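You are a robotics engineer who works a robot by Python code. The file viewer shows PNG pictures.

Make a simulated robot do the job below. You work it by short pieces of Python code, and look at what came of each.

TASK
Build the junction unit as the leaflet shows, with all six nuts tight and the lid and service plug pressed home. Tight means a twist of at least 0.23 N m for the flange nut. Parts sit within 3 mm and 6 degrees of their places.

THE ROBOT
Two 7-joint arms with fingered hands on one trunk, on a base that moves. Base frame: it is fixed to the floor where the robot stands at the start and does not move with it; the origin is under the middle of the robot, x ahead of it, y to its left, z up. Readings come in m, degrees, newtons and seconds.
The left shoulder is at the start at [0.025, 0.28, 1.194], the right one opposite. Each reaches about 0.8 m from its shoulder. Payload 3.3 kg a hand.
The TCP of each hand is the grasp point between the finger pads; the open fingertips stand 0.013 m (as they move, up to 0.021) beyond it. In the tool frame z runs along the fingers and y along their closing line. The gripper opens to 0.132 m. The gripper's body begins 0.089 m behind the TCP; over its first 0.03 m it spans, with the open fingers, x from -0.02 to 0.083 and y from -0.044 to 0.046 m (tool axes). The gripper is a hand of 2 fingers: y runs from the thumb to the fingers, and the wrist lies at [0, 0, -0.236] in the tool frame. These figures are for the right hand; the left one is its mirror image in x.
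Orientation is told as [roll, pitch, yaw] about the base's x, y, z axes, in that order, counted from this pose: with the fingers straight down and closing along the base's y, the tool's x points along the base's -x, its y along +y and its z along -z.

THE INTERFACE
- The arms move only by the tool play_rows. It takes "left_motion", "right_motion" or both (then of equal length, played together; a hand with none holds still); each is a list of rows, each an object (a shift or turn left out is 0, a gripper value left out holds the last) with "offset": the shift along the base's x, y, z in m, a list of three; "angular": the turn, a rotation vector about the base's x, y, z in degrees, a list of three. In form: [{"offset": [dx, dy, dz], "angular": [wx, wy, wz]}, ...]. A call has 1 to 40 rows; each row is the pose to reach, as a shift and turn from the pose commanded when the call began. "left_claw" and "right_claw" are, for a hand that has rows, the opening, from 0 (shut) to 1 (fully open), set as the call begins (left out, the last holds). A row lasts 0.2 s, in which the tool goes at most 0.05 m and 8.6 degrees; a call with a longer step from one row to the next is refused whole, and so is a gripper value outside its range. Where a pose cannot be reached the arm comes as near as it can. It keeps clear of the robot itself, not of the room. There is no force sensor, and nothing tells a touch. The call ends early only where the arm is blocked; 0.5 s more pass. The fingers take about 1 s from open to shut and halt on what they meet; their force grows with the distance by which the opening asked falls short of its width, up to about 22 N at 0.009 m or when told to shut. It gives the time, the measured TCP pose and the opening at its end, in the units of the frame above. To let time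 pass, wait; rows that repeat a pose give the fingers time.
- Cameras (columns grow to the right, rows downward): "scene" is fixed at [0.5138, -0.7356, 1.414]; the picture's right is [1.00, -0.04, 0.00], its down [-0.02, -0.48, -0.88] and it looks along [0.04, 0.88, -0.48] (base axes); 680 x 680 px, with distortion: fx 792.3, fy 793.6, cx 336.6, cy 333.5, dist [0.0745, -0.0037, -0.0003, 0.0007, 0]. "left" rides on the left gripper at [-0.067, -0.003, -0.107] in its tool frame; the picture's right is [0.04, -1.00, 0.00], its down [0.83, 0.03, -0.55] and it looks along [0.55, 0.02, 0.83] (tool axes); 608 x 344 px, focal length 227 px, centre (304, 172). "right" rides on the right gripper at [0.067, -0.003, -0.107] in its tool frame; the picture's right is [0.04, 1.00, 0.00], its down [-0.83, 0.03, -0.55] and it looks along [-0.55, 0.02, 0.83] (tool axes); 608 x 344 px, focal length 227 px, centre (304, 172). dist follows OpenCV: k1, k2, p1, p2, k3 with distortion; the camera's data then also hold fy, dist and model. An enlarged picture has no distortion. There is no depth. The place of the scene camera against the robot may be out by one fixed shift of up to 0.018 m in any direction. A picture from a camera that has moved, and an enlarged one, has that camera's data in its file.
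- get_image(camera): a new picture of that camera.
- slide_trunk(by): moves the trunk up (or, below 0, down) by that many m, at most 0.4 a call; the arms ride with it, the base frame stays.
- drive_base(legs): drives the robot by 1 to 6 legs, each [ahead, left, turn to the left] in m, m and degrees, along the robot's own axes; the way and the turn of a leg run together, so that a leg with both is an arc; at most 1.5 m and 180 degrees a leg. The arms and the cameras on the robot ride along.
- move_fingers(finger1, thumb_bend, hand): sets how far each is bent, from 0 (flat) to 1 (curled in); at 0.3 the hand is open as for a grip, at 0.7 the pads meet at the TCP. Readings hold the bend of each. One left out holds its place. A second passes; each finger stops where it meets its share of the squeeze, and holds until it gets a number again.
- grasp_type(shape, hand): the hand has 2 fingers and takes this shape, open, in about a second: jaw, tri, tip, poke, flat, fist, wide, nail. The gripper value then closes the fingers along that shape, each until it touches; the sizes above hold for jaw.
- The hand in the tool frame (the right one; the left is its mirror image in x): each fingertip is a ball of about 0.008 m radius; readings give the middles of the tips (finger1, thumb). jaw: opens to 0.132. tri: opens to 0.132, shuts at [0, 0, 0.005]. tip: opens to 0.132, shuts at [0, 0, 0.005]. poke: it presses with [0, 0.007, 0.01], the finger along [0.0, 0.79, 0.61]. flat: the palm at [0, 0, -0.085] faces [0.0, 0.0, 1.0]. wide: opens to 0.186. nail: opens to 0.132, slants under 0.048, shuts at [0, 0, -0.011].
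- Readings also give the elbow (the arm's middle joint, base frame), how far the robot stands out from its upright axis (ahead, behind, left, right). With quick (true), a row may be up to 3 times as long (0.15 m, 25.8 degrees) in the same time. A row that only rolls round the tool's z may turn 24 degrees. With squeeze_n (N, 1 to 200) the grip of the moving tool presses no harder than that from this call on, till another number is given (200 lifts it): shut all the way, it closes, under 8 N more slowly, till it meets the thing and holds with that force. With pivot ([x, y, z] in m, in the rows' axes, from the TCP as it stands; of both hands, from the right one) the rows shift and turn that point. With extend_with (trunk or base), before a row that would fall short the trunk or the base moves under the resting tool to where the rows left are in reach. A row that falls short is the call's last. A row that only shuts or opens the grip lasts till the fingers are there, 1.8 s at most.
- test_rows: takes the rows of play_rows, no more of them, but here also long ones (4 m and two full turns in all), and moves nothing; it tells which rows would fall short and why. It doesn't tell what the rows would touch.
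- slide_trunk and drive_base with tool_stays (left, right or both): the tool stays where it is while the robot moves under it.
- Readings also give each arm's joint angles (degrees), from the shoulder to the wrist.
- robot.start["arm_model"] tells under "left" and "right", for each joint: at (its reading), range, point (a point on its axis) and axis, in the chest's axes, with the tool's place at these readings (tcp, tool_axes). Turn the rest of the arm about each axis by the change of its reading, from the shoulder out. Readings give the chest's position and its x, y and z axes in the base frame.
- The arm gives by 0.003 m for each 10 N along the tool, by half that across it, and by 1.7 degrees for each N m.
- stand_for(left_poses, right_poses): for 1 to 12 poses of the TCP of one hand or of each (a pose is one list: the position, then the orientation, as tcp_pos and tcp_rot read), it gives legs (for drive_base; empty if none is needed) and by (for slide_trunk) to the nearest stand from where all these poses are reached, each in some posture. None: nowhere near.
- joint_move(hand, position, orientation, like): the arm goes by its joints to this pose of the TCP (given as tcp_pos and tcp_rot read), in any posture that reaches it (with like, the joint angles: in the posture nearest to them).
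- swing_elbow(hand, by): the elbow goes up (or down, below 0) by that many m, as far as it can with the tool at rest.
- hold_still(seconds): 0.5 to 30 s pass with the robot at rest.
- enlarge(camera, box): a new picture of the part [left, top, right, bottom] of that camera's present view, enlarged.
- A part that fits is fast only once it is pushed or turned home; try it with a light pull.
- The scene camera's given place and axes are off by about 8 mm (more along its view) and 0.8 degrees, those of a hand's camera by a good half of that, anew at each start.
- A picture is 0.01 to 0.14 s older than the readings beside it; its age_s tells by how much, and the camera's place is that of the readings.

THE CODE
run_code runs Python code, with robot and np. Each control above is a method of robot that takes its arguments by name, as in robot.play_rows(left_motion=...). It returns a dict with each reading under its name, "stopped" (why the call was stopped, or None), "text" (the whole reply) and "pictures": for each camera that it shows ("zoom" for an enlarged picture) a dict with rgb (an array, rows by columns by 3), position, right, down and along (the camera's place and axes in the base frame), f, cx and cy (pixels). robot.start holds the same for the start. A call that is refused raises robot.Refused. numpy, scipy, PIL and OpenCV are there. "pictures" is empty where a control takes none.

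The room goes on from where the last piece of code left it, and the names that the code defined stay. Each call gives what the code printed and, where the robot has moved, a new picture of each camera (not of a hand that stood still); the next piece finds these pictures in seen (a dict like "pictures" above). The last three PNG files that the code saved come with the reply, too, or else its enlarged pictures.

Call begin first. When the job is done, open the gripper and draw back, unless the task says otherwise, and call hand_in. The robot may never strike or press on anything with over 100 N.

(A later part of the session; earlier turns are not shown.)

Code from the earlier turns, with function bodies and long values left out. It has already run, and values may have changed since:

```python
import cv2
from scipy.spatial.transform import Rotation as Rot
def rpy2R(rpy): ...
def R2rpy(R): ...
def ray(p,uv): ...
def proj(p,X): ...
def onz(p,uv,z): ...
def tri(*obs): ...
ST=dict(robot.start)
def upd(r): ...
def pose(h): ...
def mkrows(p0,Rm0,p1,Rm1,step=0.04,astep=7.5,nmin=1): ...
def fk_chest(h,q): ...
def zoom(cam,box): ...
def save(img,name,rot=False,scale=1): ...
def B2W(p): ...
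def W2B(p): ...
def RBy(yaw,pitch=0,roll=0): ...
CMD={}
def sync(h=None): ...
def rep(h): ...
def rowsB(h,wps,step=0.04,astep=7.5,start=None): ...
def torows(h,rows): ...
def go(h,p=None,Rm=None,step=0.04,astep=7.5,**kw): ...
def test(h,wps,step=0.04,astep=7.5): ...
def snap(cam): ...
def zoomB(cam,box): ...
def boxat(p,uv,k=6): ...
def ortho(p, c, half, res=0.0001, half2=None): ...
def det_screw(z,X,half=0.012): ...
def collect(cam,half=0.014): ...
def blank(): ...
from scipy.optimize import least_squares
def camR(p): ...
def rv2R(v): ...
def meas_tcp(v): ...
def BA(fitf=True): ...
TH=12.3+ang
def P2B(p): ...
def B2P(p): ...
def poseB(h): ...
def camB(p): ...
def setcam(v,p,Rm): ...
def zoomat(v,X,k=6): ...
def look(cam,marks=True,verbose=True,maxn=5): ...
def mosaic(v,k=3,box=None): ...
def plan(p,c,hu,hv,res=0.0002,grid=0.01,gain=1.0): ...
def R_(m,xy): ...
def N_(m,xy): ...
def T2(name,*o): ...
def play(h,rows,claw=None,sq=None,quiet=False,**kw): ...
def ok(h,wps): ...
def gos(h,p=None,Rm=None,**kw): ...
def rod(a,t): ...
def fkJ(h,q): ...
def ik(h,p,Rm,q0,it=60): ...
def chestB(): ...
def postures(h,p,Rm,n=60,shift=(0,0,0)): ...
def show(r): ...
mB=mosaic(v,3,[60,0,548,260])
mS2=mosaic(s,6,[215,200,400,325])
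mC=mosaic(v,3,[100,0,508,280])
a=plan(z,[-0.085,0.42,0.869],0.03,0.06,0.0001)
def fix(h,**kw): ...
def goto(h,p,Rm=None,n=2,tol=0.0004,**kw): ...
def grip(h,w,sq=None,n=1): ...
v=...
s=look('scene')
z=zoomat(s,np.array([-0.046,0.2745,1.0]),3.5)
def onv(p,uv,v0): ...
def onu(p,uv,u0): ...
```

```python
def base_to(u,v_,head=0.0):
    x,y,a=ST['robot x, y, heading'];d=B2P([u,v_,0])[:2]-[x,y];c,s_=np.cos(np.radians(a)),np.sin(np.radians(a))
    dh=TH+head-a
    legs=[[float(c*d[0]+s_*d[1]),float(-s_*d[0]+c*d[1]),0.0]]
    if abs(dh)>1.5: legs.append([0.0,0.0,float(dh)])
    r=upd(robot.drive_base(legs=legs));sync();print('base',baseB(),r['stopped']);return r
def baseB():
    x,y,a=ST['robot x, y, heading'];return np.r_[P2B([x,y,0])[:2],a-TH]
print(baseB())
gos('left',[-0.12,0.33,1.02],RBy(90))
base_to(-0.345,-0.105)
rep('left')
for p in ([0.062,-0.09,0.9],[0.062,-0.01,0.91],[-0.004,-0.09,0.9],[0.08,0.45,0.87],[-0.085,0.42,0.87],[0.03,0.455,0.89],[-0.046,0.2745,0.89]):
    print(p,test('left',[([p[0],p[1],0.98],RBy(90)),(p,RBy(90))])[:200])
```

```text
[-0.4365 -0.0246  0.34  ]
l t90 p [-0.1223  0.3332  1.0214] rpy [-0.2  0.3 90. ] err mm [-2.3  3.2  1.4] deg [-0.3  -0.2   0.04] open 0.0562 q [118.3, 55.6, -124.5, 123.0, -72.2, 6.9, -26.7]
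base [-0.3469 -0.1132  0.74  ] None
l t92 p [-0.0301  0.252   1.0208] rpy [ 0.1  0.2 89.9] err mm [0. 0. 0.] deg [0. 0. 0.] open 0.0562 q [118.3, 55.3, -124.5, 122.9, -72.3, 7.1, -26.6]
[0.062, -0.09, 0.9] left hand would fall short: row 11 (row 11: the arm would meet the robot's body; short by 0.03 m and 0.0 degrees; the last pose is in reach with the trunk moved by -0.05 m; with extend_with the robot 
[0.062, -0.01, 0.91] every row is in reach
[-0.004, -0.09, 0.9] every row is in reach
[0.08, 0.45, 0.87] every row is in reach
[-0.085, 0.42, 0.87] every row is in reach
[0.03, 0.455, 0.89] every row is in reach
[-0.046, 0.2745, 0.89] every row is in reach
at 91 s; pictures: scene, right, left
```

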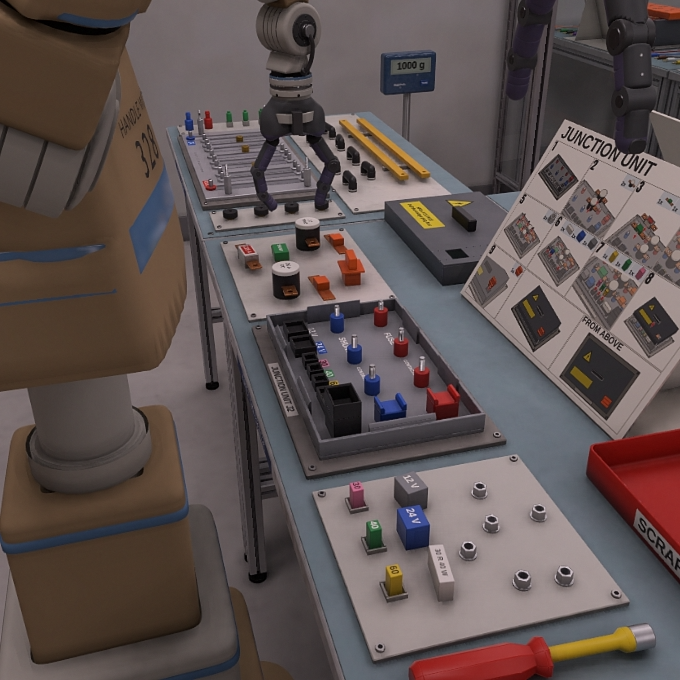

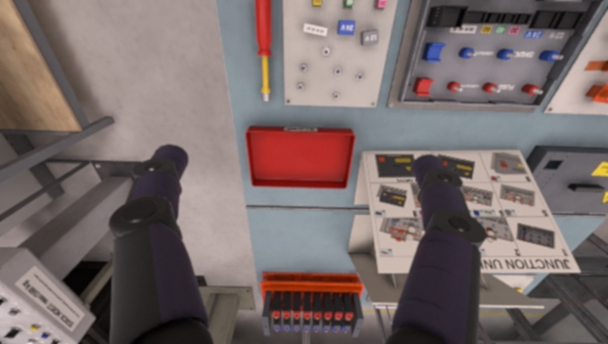

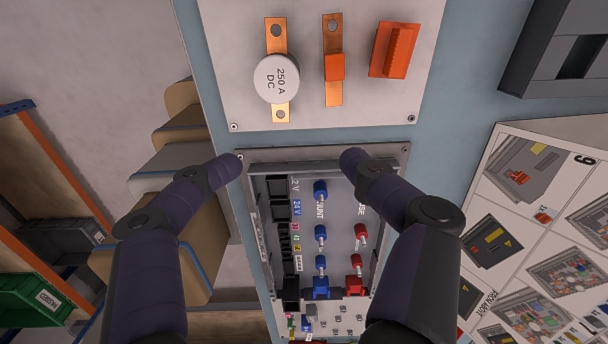

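```python
v=fix('left')
C1=np.array([-0.04625,0.27455])
v=goto('left',[*C1,0.935],RBy(90-2.8),n=2)
v=goto('left',[*C1,0.898],RBy(90-2.8),n=2,step=0.015)
s=look('scene');z=zoomat(s,np.array([*C1,0.90]),6);save(z['rgb'],'a.png')
```

```text
loc left ['L1', 'L3', 'U4'] p [-0.0298  0.2522  1.0204] rpy [ 0.1   0.19 90.04] vs read [ 0.1 -0.3  0.2] vs cmd [ 0.2  0.2 -0.4] res 0.3
loc left ['L1', 'U2', 'L3'] p [-0.0443  0.2747  0.934 ] rpy [-0.18  0.2  87.24] vs read [ 0.2 -0.3  1. ] vs cmd [ 1.9  0.2 -1. ] res 0.3
loc left ['L1', 'U2', 'L3'] p [-0.0461  0.2755  0.9348] rpy [ 0.33 -0.33 87.24] vs read [ 0.  -0.2 -0.1] vs cmd [ 0.1  1.  -0.2] res 0.2
loc left ['L1', 'U2', 'L3', 'U4'] p [-0.0455  0.2741  0.8989] rpy [-0.16 -0.22 87.26] vs read [ 0.   0.7 -0.1] vs cmd [ 0.8 -0.5  0.9] res 0.3
loc left ['L1', 'U2', 'L3', 'U4'] p [-0.0458  0.2739  0.8983] rpy [ 0.01  0.31 87.24] vs read [0.4 0.  0.2] vs cmd [ 0.5 -0.6  0.3] res 0.5
at 96 s; pictures: scene, left, a.png
```

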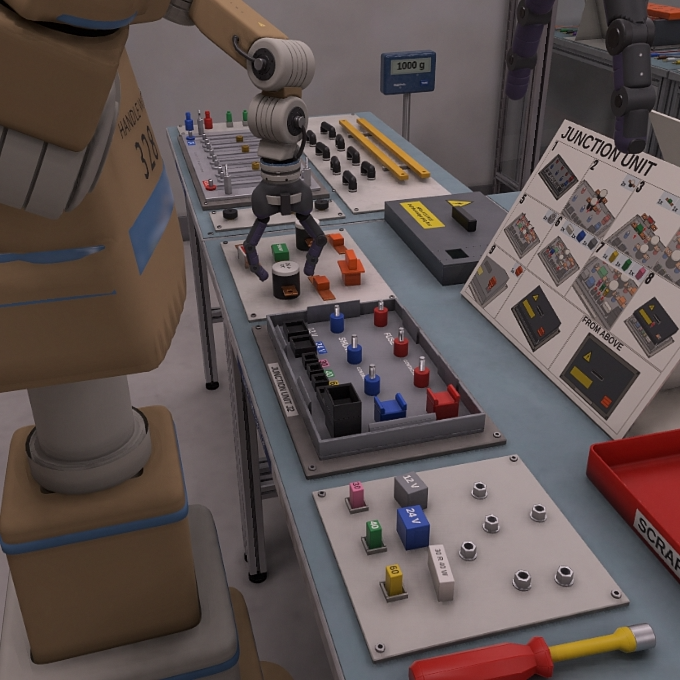

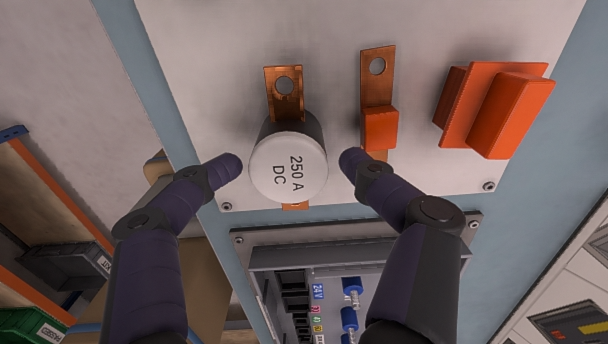

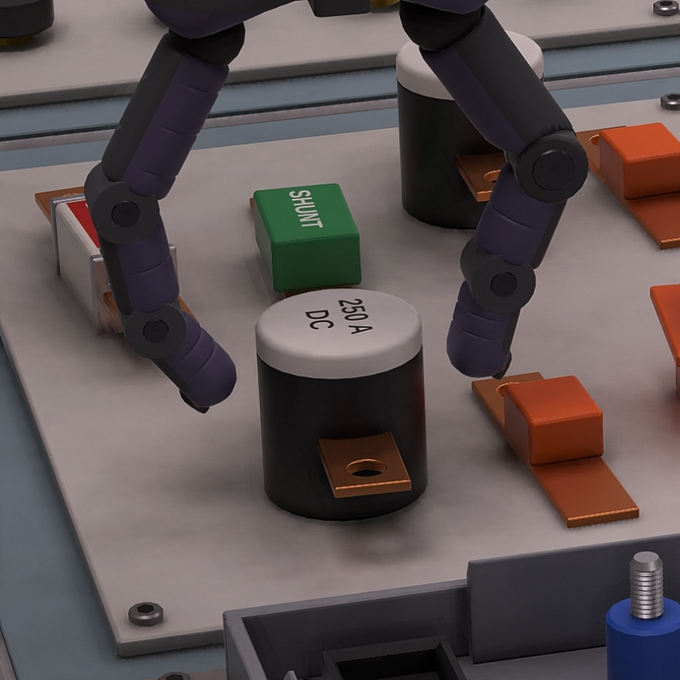

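```python
def drawball(img,p,X,r,col=(0,255,0)):
    uv=proj(p,X);d=(X-p['position'])@p['along'];cv2.circle(img,(int((uv[0]-.5)*16),int((uv[1]-.5)*16)),int(r/d*p['f']*16),col,1,cv2.LINE_AA,4)
def drawpts(img,p,X,col=(0,255,0),closed=True):
    uv=np.atleast_2d(proj(p,np.array(X)))-.5;cv2.polylines(img,[np.round(uv*16).astype(np.int32)],closed,col,1,cv2.LINE_AA,4)
def circ(c,r,Rm=np.eye(3),n=40):
    t=np.linspace(0,2*np.pi,n,endpoint=False);return np.array(c)+np.stack([r*np.cos(t),r*np.sin(t),0*t],1)@Rm.T
def tips(h,T): return [T[0]+T[1]@np.array(t) for t in ST[h+'_fingertips']]
im=z['rgb'].copy()
for X in tips('left',v['T']): drawball(im,z,X,0.008)
drawpts(im,z,circ([*C1,0.904],0.021));drawpts(im,z,circ([*C1,0.856],0.021))
save(im,'a.png',scale=1.5)
grip('left',0.0,n=1)
v=fix('left');z=zoomat(v,np.array([*C1,0.89]),2.2);save(z['rgb'],'b.png',scale=1.5)
```

```text
open 0.0383 [0.59, 0.58] [[-0.0002, 0.0271, 0.0055], [-0.0003, -0.0274, 0.0046]]
loc left ['L1', 'U2', 'L3', 'U4'] p [-0.0456  0.274   0.8978] rpy [-0.02  0.33 87.27] vs read [ 0.5 -0.5 -0.1] vs cmd [ 0.2  0.1 -0.6] res 0.3
at 97 s; pictures: scene, left, a.png, b.png
```

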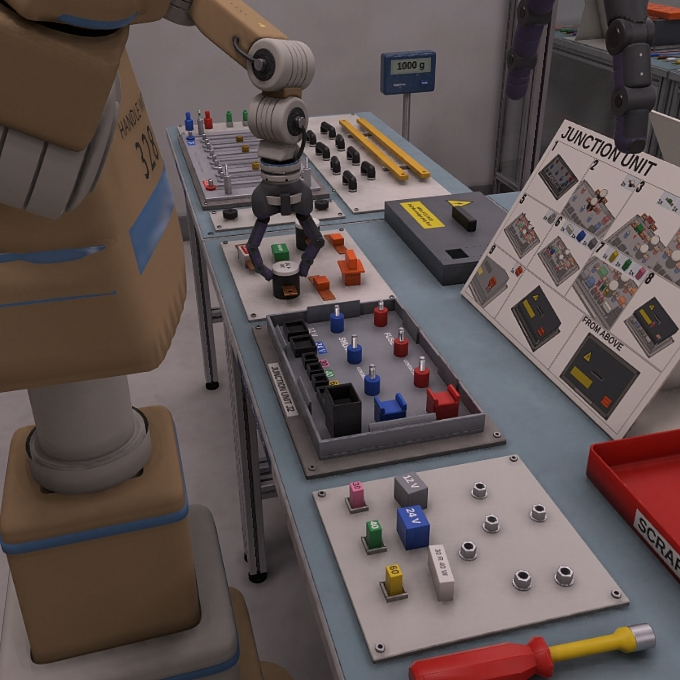

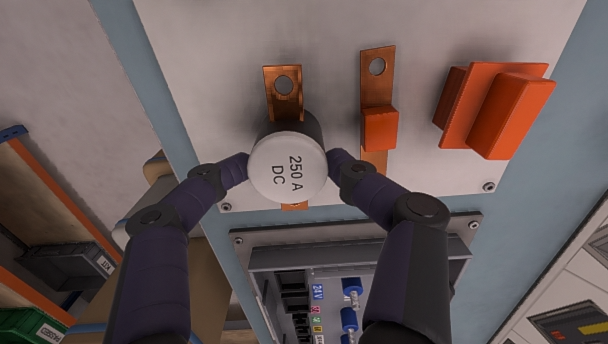

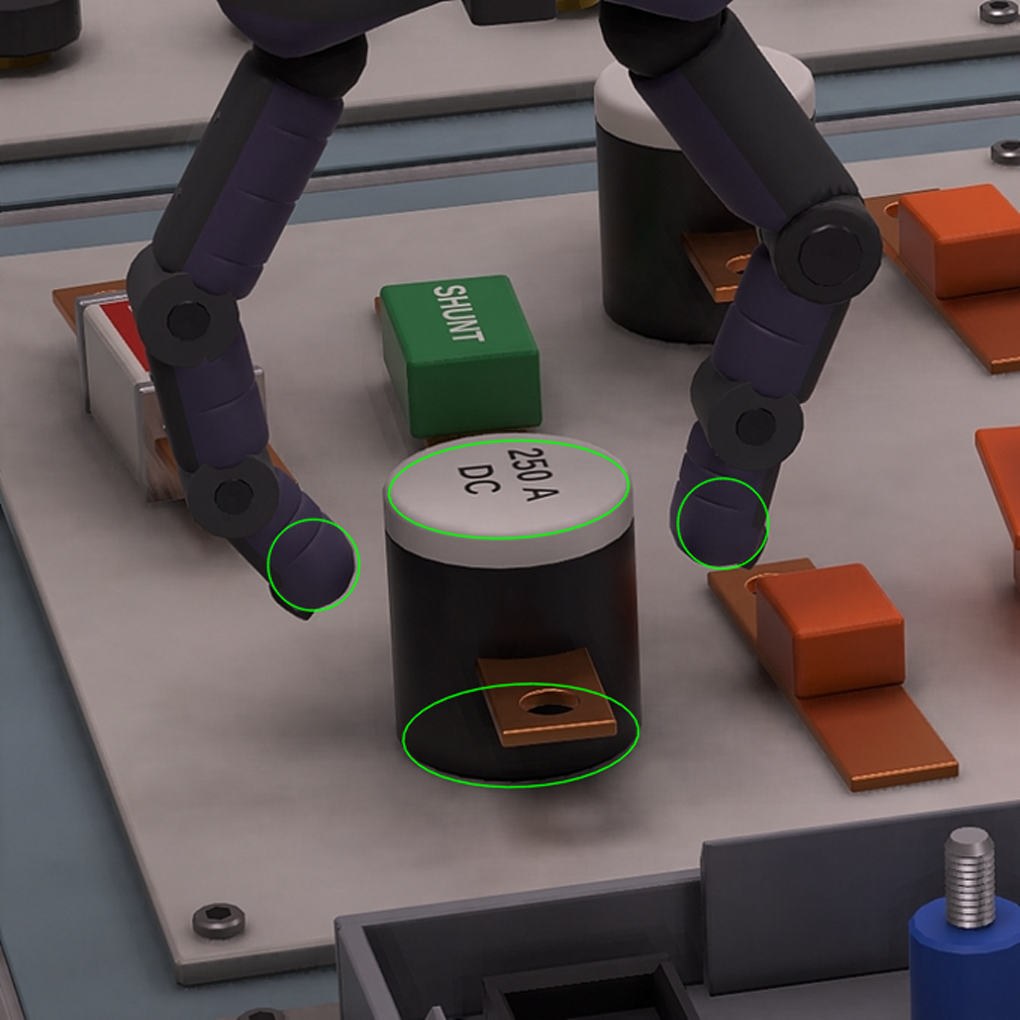

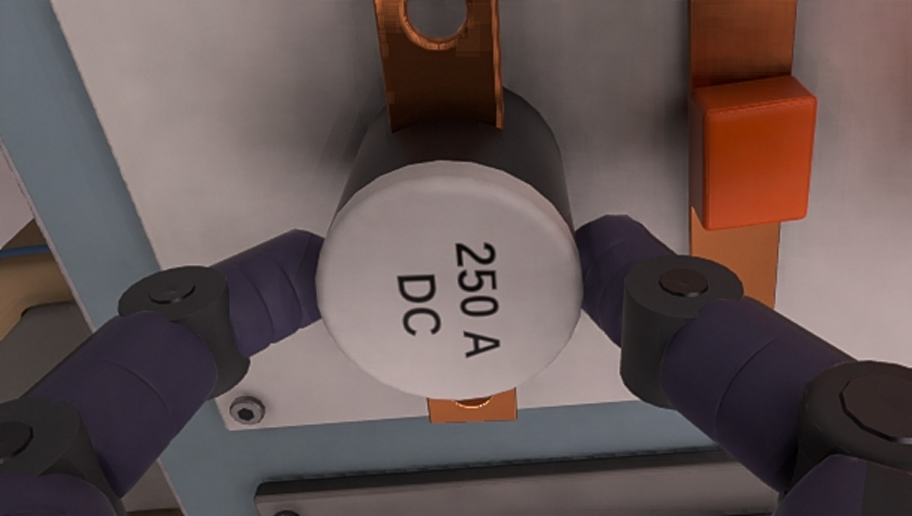

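```python
def seg(a,b,ds=1.0):
    a=np.array(a,float);b=np.array(b,float);n=max(2,int(np.linalg.norm(b-a)/ds));t=(np.arange(n)+.5)/n
    return a+(b-a)*t[:,None],np.tile((b-a)/np.linalg.norm(b-a),(n,1))
def ring(c,r,ds=1.0):
    n=max(12,int(2*np.pi*r/ds));t=np.linspace(0,2*np.pi,n,endpoint=False)
    return np.array(c)+np.stack([r*np.cos(t),r*np.sin(t),0*t],1),np.stack([-np.sin(t),np.cos(t),0*t],1)
def poly(P,ds=1.0,closed=True):
    return [seg(P[i],P[(i+1)%len(P)],ds) for i in range(len(P) if closed else len(P)-1)]
def rect(hx,hy,z,c=(0,0)): return [(c[0]-hx,c[1]-hy,z),(c[0]+hx,c[1]-hy,z),(c[0]+hx,c[1]+hy,z),(c[0]-hx,c[1]+hy,z)]
class Model:   # all in mm; solids: ('box',lo,hi) or ('cyl',(x,y),r,z0,z1)
    def __init__(s,edges,solids=()):
        s.P=np.vstack([e[0] for e in edges])/1000;s.D=np.vstack([e[1] for e in edges]);s.solids=solids
    def vis(s,camp):
        d=camp-s.P;d/=np.linalg.norm(d,axis=1)[:,None];X=(s.P[:,None]+d[:,None]*np.arange(0.001,0.12,0.001)[None,:,None])*1000;m=np.zeros(X.shape[:2],bool)
        for so in s.solids:
            if so[0]=='box': m|=((X>np.array(so[1])+.3)&(X<np.array(so[2])-.3)).all(2)
            else: m|=(np.hypot(X[...,0]-so[1][0],X[...,1]-so[1][1])<so[2]-.3)&(X[...,2]>so[3]+.3)&(X[...,2]<so[4]-.3)
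        return ~m.any(1)
def Rz(a): return Rot.from_euler('z',a,degrees=True).as_matrix()
def fit(M,T,views,dof=(1,1,0,0,0,1),rng=(2.5,1.5,0.8,0.5),name='',prior=None):
    p,Rm=np.array(T[0],float),T[1].copy();dof=np.array(dof,bool);p00,R00=p.copy(),Rm.copy()
    G=[cv2.GaussianBlur(v['rgb'].astype(np.float32),(0,0),0.8) for v in views]
    for rg in rng:
        obs=[]
        for v,g in zip(views,G):
            vis=M.vis(Rm.T@(v['position']-p));P=M.P[vis];X=P@Rm.T+p;uv=proj(v,X);t=proj(v,X+M.D[vis]@Rm.T*1e-4)-uv;ln=np.linalg.norm(t,axis=1);t/=ln[:,None];nrm=np.stack([-t[:,1],t[:,0]],1)
            sc=v['f']/((X-v['position'])@v['along'])*1e-3;ss=np.linspace(-1,1,41)
            S_=uv[:,None]+nrm[:,None]*(ss[None,:]*rg*sc[:,None])[...,None];H,W=g.shape[:2]
            okk=((S_>2)&(S_<[W-2,H-2])).all((1,2))&(ln>0.02*sc)
            def samp(Q): return cv2.remap(g,(Q[...,0]-.5).astype(np.float32),(Q[...,1]-.5).astype(np.float32),cv2.INTER_LINEAR)
            gr=np.linalg.norm(sum(samp(S_+nrm[:,None]*.7+t[:,None]*k)-samp(S_-nrm[:,None]*.7+t[:,None]*k) for k in(-2,0,2))/3,axis=2)
            j=(gr*np.exp(-ss**2*0.5)).argmax(1);i=np.arange(len(j));okk&=(gr[i,j]>4)&(j>0)&(j<40)
            obs.append((v,P[okk],S_[i,j][okk],nrm[okk],sc[okk]))
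        def up(x):
            d=np.zeros(6);d[dof]=x;return p+d[:3]*1e-3,rv2R(np.radians(d[3:]))@Rm
        def f(x):
            pp,RR=up(x);r=[((np.atleast_2d(proj(v,P@RR.T+pp))-q)*n).sum(1)/sc for v,P,q,n,sc in obs if len(P)]
            r.append(np.r_[(pp-p00)*1000,Rot.from_matrix(RR@R00.T).as_rotvec(degrees=True)]*(0.02 if prior is None else np.array(prior)))
            return np.concatenate(r)
        s_=least_squares(f,np.zeros(dof.sum()),loss='cauchy',f_scale=max(0.15,rg/5));p,Rm=up(s_.x)
    print('fit',name,np.round(p*1000,2),'rpy',np.round(Rot.from_matrix(Rm).as_euler('xyz',degrees=True),2),'n',[len(o[1]) for o in obs],'med %.2f'%np.median(np.abs(s_.fun[:-6])))
    return p,Rm
def overlay(M,T,v,col=(0,255,0),img=None,scale=1):
    img=cv2.resize(v['rgb'],None,fx=scale,fy=scale,interpolation=cv2.INTER_CUBIC) if img is None else img
    vis=M.vis(T[1].T@(v['position']-T[0]));uv=np.atleast_2d(proj(v,M.P[vis]@T[1].T+T[0]))*scale-.5
    for a in uv:
        if abs(a).max()<1e4: cv2.circle(img,(int(a[0]*16),int(a[1]*16)),12,col,-1,cv2.LINE_AA,4)
    return img
def hcat(ims):
    H=max(i.shape[0] for i in ims);return np.hstack([np.pad(i,((0,H-i.shape[0]),(0,0),(0,0))) for i in ims])
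def vcat(ims):
    W=max(i.shape[1] for i in ims);return np.vstack([np.pad(i,((0,0),(0,W-i.shape[1]),(0,0))) for i in ims])
def tabedges(y0,y1,z,hole=None):
    e=poly([(-9.9,y0,z),(-9.9,y1,z),(9.9,y1,z),(9.9,y0,z)],closed=False)
    if hole is not None: e.append(ring((0,hole,z),5.15))
    return e
# contactor: origin on the axis at the tabs' top face
MC=Model(tabedges(21,50,0,40)+tabedges(-21,-50,0,-40)+[ring((0,0,23.7),21.3)],[('cyl',(0,0),21.7,-24,24)])
def inv(T): return (-T[1].T@T[0],T[1].T)
def mul(A,B): return (A[0]+A[1]@B[0],A[1]@B[1])
zh=zoomat(v,(290,135),2.0);s=look('scene');zs=zoomat(s,np.array([*C1,0.885]),6)
T=fit(MC,([*C1,0.880],Rz(-2.8)),[zh,zs]);T6=fit(MC,T,[zh,zs],dof=[1]*6)
save(hcat([overlay(MC,T6,zh,scale=2),overlay(MC,T6,zs)]),'a.png')
G0=mul(inv(v['T']),T6);print(G0)
```

```text
fit  [-46.44 275.4  880.  ] rpy [ 0.    0.   -2.73] n [258, 153] med 0.13
fit  [-46.45 275.53 881.18] rpy [ 0.51  0.74 -2.92] n [286, 240] med 0.10
(array([-0.0016,  0.001 ,  0.0166]), array([[ 0.0032, -0.9999,  0.0148],
       [-0.9999, -0.0034, -0.0132],
       [ 0.0132, -0.0148, -0.9998]]))
at 97 s; pictures: a.png
```

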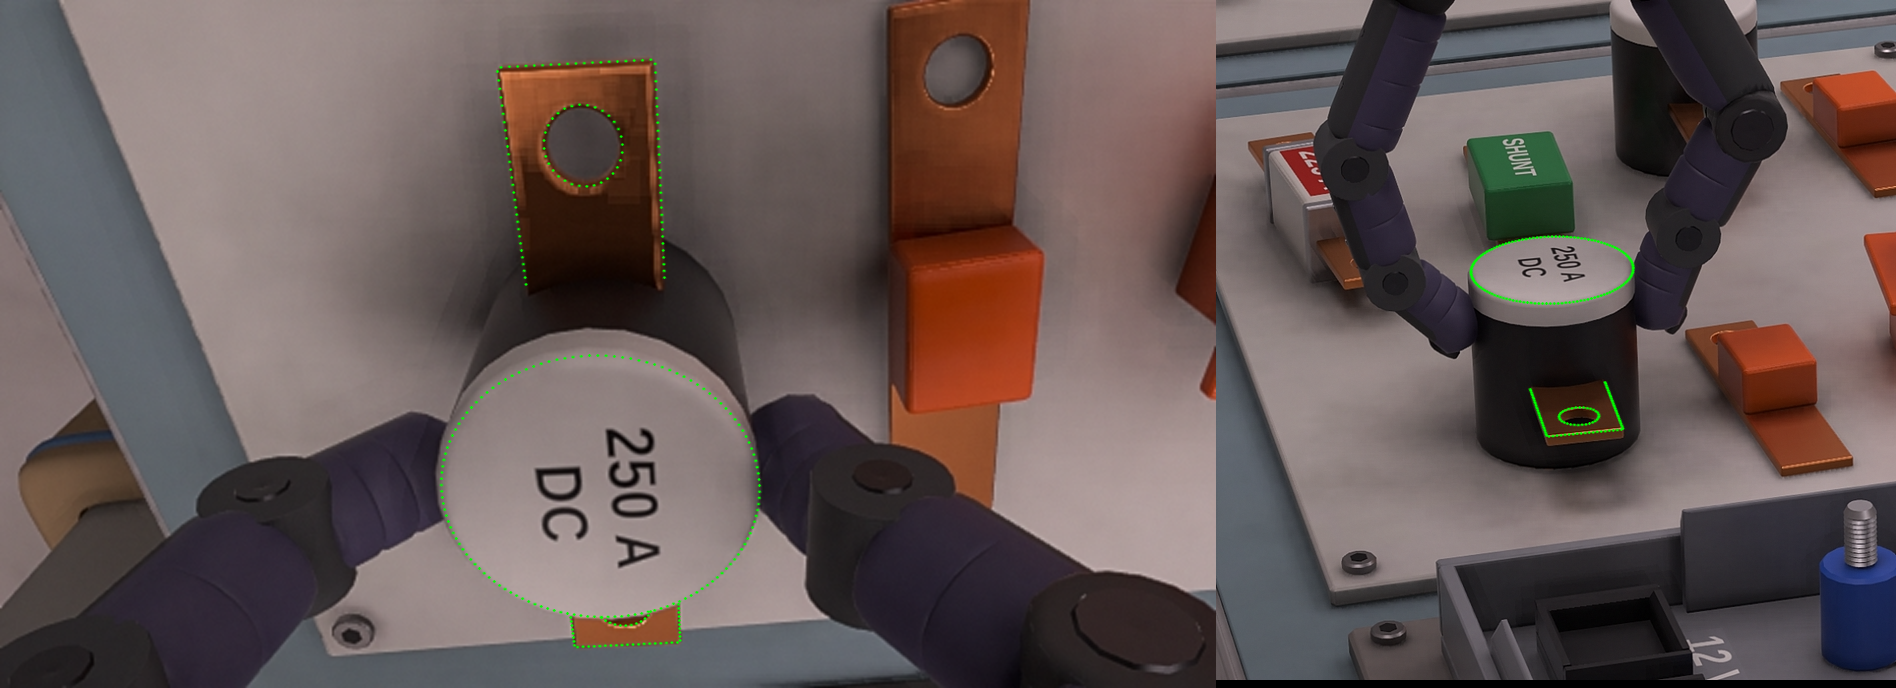

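```python
HELD={}
def held(h,M,v=None,k=2.0,scene=True,dof=[1]*6,name='',show='a.png',c=(0,0,0),rng=(2.5,1.5,0.8,0.5),prior=None,ks=6):
    v=v or fix(h);T=mul(v['T'],HELD[h]);X=T[0]+T[1]@np.array(c)
    vs=[zoomat(v,X,k)]
    if scene: vs.append(zoomat(look('scene'),X,ks))
    T=fit(M,T,vs,dof=dof,name=name,rng=rng,prior=prior);G=mul(inv(v['T']),T)
    print('  slip mm',np.round((G[0]-HELD[h][0])*1000,2),'deg',np.round(Rot.from_matrix(G[1]@HELD[h][1].T).as_rotvec(degrees=True),2),'open',ST[h+'_opening'])
    HELD[h]=G
    if show: save(hcat([overlay(M,T,vs[0],scale=2)]+[overlay(M,T,x) for x in vs[1:]]),show)
    return T
def partgo(h,p,Rm=np.eye(3),**kw):
    T=mul((np.array(p,float),Rm),inv(HELD[h]));return gos(h,T[0],T[1],quiet=True,**kw)
HELD['left']=G0
go('left',CMD['left'][0]+[0,0,0.07],step=0.015)
T=held('left',MC,name='lifted')
partgo('left',[0.062,-0.01,0.95],step=0.03)
T=held('left',MC,name='over')
partgo('left',[0.062,-0.01,0.919],step=0.01)
T=held('left',MC,name='near')
```

```text
l t99 p [-0.046   0.2749  0.9663] rpy [-0.1  0.3 87.2] err mm [-0.4  0.9 -1.5] deg [ 0.03 -0.08 -0.03] open 0.0383 q [103.1, 62.7, -116.9, 121.4, -73.3, -3.0, -36.4]
loc left ['U2', 'L3', 'U4'] p [-0.0463  0.2747  0.9674] rpy [-0.07  0.35 87.26] vs read [-0.   0.1  0.4] vs cmd [-0.7  0.7 -0.4] res 0.2
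fit lifted [-47.18 276.1  950.43] rpy [ 0.21  0.47 -3.  ] n [262, 240] med 0.08
  slip mm [ 0.14 -0.    0.34] deg [0.21 0.28 0.07] open 0.0383
loc left ['U3', 'R3', 'R4'] p [ 0.0622 -0.0122  0.9701] rpy [-0.57  0.51 89.84] vs read [ 0.5 -0.5  0.4] vs cmd [-0.6 -1.   3.1] res 0.3
fit over [ 61.78 -11.02 952.82] rpy [ 0.31  0.26 -0.05] n [260, 258] med 0.13
  slip mm [ 0.07 -0.33  0.31] deg [-0.29 -0.26 -0.36] open 0.0385
loc left ['U3', 'R3', 'R4', 'R1'] p [ 0.0616 -0.0109  0.9322] rpy [-0.85  0.7  89.87] vs read [0.4 0.1 0.2] vs cmd [-0.8  0.2 -4. ] res 0.7
fit near [ 61.11  -9.32 915.38] rpy [-0.08 -0.59 -0.45] n [260, 252] med 0.12
  slip mm [-0.39  0.08 -0.4 ] deg [0.57 0.21 0.44] open 0.0385
at 103 s; pictures: scene, left, a.png
```

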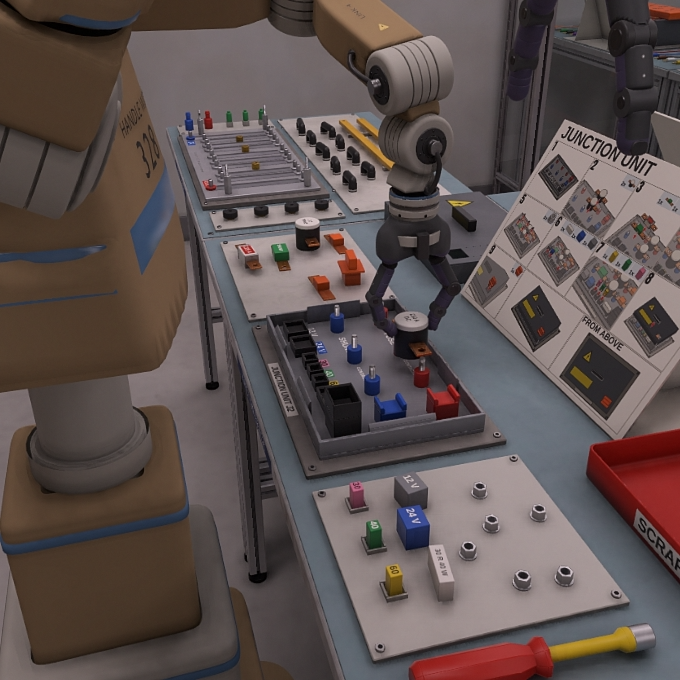

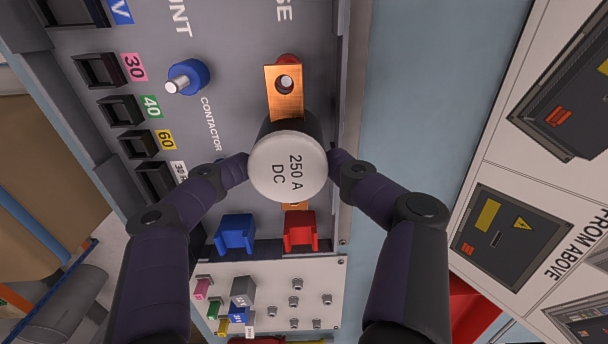

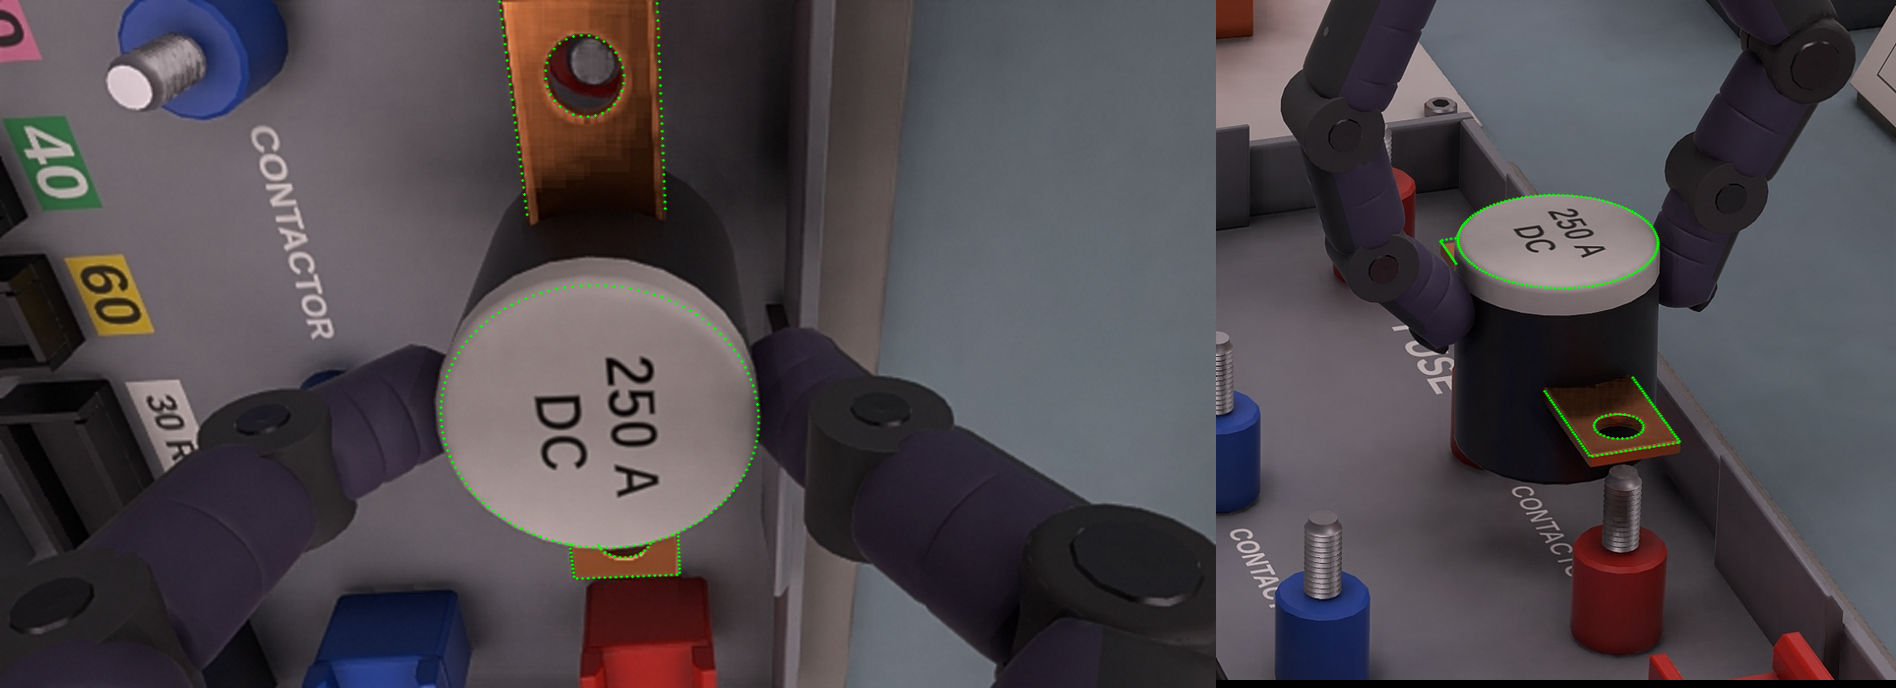

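```python
def go(h,p=None,Rm=None,step=0.04,astep=7.5,hold=1,**kw):
    if p is None: p=CMD[h][0]
    if Rm is None: Rm=CMD[h][1]
    rows=rowsB(h,[(p,Rm)],step,astep);return play(h,rows+[rows[-1]]*hold,**kw)
partgo('left',[0.062,-0.01,0.911],step=0.005)
T=held('left',MC,name='near')
if np.hypot(T[0][0]-.062,T[0][1]+.01)<0.0012:
    partgo('left',[0.062,-0.01,0.899],step=0.004)
    T=held('left',MC,name='on studs')
```

```text
loc left ['U3', 'R3', 'R4', 'R1'] p [ 0.0623 -0.0118  0.9284] rpy [-0.21  0.51 90.38] vs read [ 0.8 -0.7  0.2] vs cmd [-0.4 -0.2  0.5] res 0.7
fit near [ 61.6  -10.28 911.41] rpy [0.12 0.31 0.15] n [263, 255] med 0.13
  slip mm [ 0.1  -0.03  0.09] deg [-0.26 -0.02 -0.1 ] open 0.0385
loc left ['U3', 'R3'] p [ 0.0631 -0.0105  0.9167] rpy [-0.3   0.58 90.46] vs read [-0.1 -0.3  0.2] vs cmd [0.5 1.  0.8] res 0.4
fit on studs [ 62.52  -9.01 899.76] rpy [0.17 0.11 0.26] n [256, 253] med 0.13
  slip mm [-0.02 -0.05  0.02] deg [ 0.11 -0.12 -0.03] open 0.0385
at 105 s; pictures: scene, left, a.png
```

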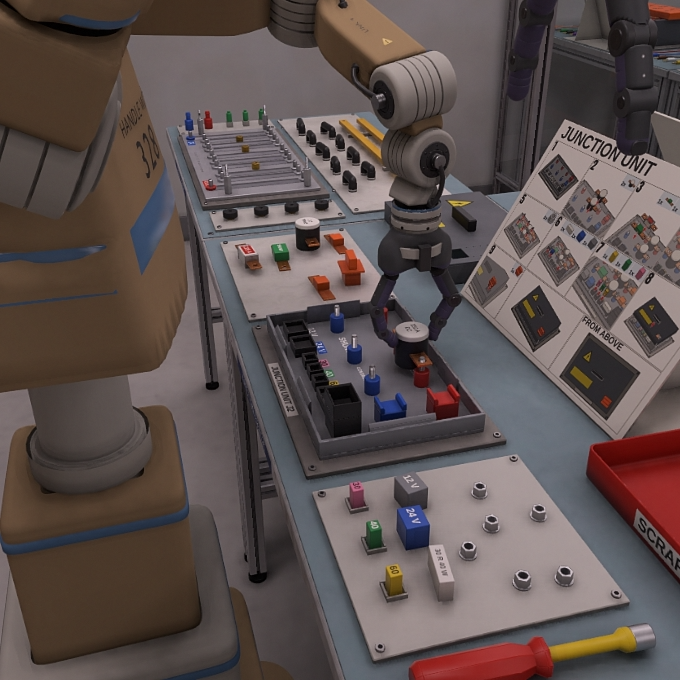

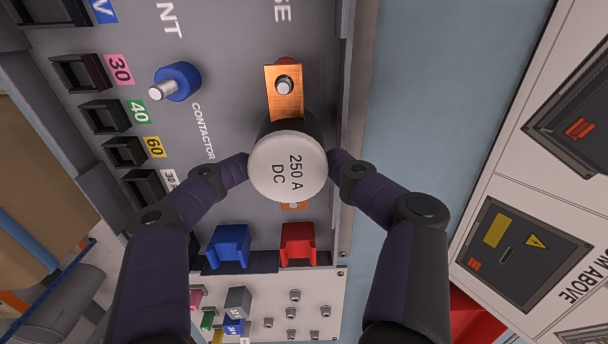

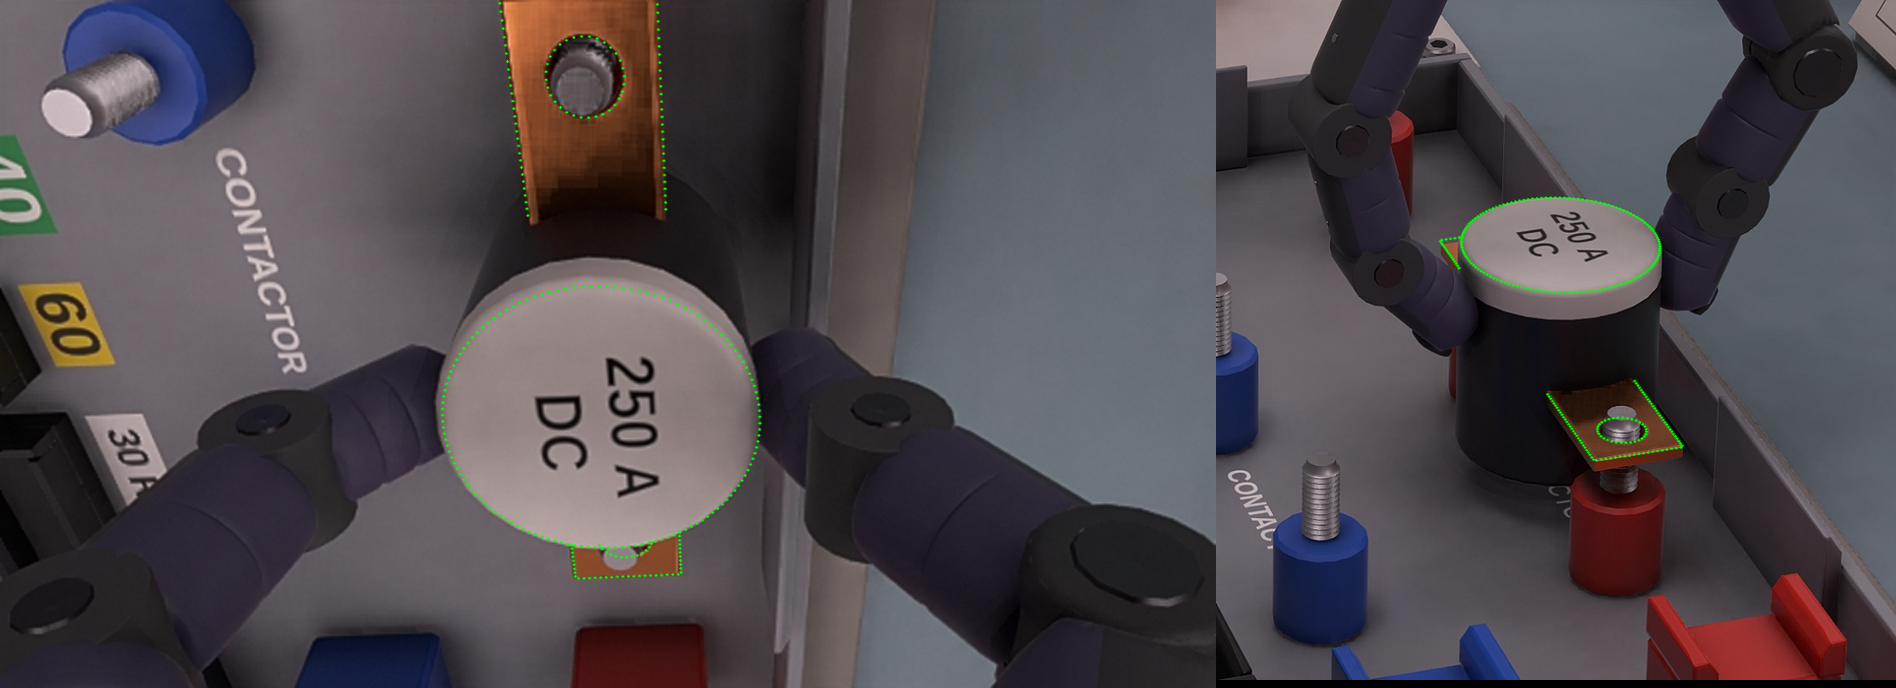

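```python
partgo('left',[0.062,-0.01,0.888],step=0.004)
T=held('left',MC,name='seated')
grip('left',0.056)
go('left',CMD['left'][0]+[0,0,0.05],step=0.015)
v=fix('left')
def check(M,T,v,k=2.5,dof=[1]*6,name='',show='a.png',scene=True,rng=(2.5,1.5,0.8,0.5)):
    vs=[zoomat(v,np.array(T[0]),k)]+([zoomat(look('scene'),np.array(T[0]),6)] if scene else [])
    T=fit(M,T,vs,dof=dof,name=name,rng=rng)
    if show: save(hcat([overlay(M,T,vs[0],scale=2)]+[overlay(M,T,x) for x in vs[1:]]),show)
    return T
T=check(MC,T,v,name='C1 final')
```

```text
loc left ['U3', 'R3'] p [ 0.0618 -0.0123  0.9066] rpy [-0.57  1.05 90.39] vs read [ 0.2 -0.1  0.2] vs cmd [-0.7 -0.8  1.6] res 0.1
fit seated [ 61.12 -10.87 889.75] rpy [0.67 0.27 0.19] n [249, 255] med 0.12
  slip mm [-0.02  0.24 -0.17] deg [-0.44 -0.98  0.  ] open 0.0383
open 0.0564 [0.53, 0.53] [[-0.0002, 0.0366, 0.0046], [0.0004, -0.0369, 0.0054]]
l t108 p [ 0.0614 -0.0128  0.9547] rpy [-0.7  1.  90.3] err mm [-0.5 -0.6 -1.9] deg [ 0.05 -0.13 -0.04] open 0.0564 q [96.3, 2.6, -113.4, 80.6, -66.7, 8.9, -11.4]
loc left ['U3', 'R3', 'R4', 'R1'] p [ 0.0617 -0.0126  0.9551] rpy [-0.68  1.12 90.37] vs read [ 0.3 -0.1  0.1] vs cmd [-0.1 -0.3 -1.4] res 0.4
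fit C1 final [ 61.14 -10.89 889.72] rpy [0.71 0.59 0.25] n [291, 257] med 0.12
at 108 s; pictures: scene, left, a.png
```

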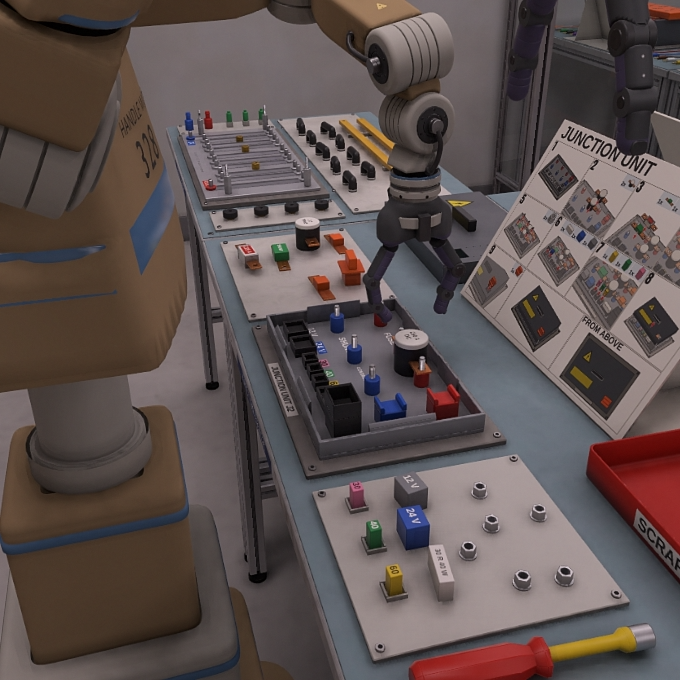

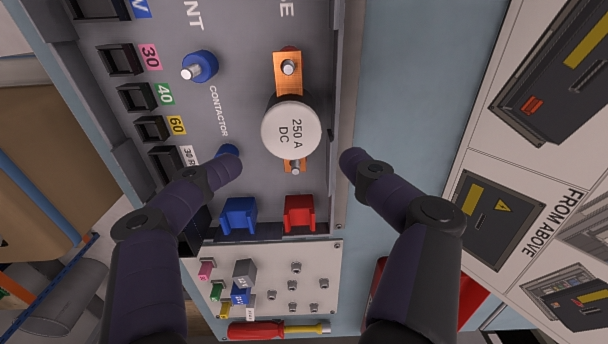

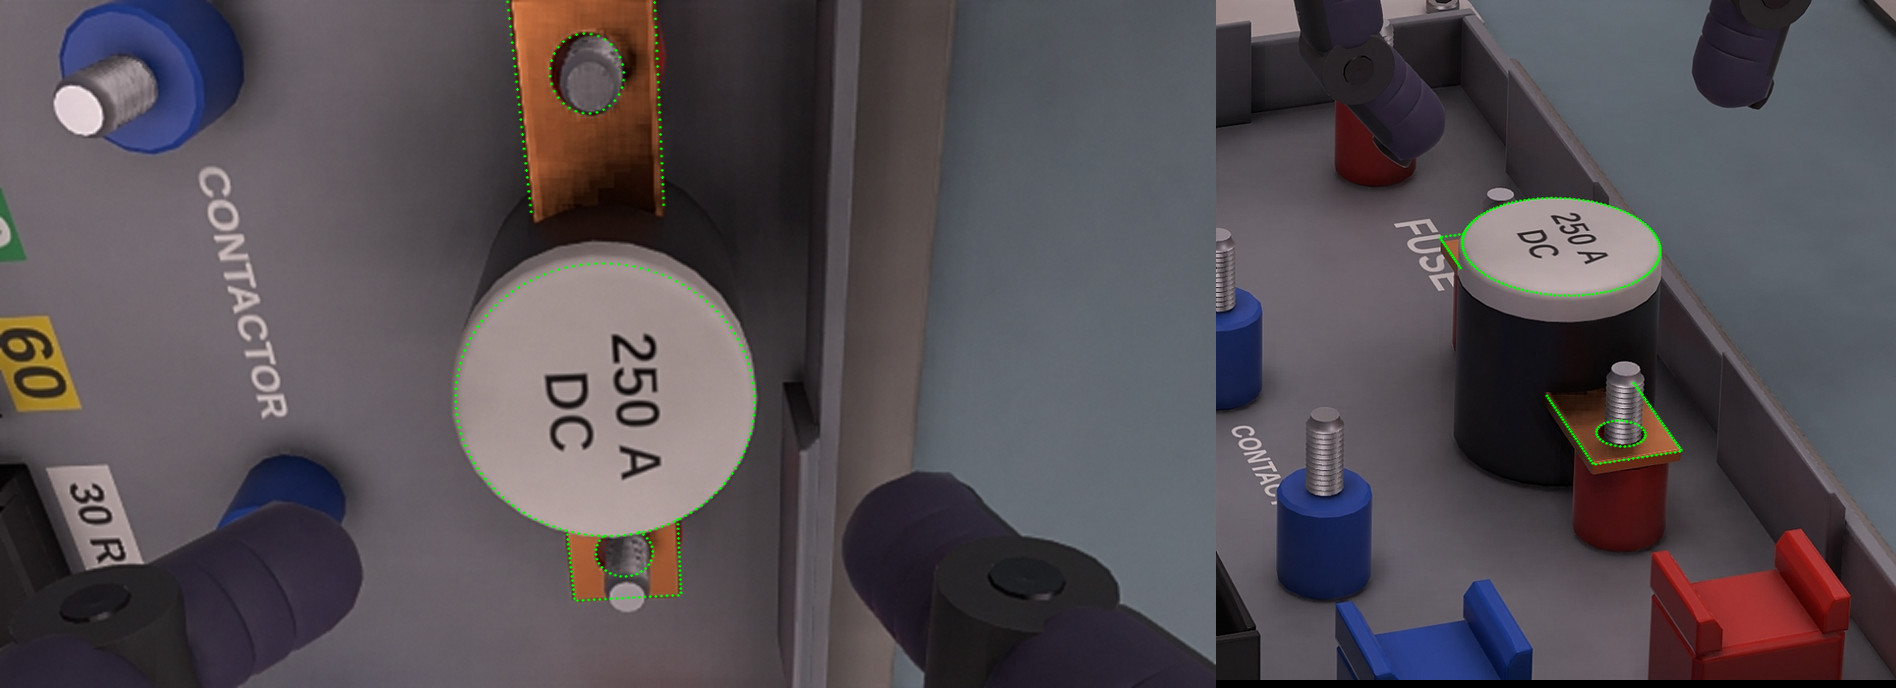

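```python
T2c=fit(MC,([0.0315,0.4567,0.881],Rz(0)),[mB,mC,mS2],dof=[1,1,1,0,0,1],name='C2')
gos('left',[0.03,0.1,0.99],RBy(90))
gos('left',[0.03,0.40,0.99],RBy(180))
gos('left',[*T2c[0][:2],0.96],RBy(240))
v=fix('left');T2c=check(MC,T2c,v,name='C2')
```

```text
fit C2 [ 31.41 456.46 881.26] rpy [ 0.    0.   -0.41] n [342, 342, 242] med 0.10
l t109 p [0.0283 0.1002 0.9894] rpy [ 0.1  0.  89.9] err mm [-1.7  0.2 -0.6] deg [ 0.    0.1  -0.06] open 0.0565 q [102.5, 24.8, -112.3, 104.6, -70.7, 6.3, -11.9]
l t113 p [0.031  0.401  0.9886] rpy [ -0.1  -0.2 179.4] err mm [ 1.   1.  -1.4] deg [ 0.1   0.2  -0.56] open 0.0565 q [105.2, 61.2, -118.0, 81.5, -76.3, 9.1, 18.7]
l t115 p [0.0303 0.4564 0.9591] rpy [  -0.4   -0.1 -120.1] err mm [-1.1 -0.1 -0.9] deg [ 0.11  0.4  -0.06] open 0.0565 q [95.5, 60.8, -113.0, 64.0, -74.5, 10.1, 63.5]
loc left ['L2', 'L4'] p [0.0309 0.4574 0.9597] rpy [  -0.3    -0.09 -120.03] vs read [0.2 0.7 0.1] vs cmd [-0.5  0.9 -0.3] res 0.1
fit C2 [ 31.62 456.61 881.29] rpy [ 0.39 -0.31 -0.52] n [335, 242] med 0.11
at 115 s; pictures: scene, left, a.png
```

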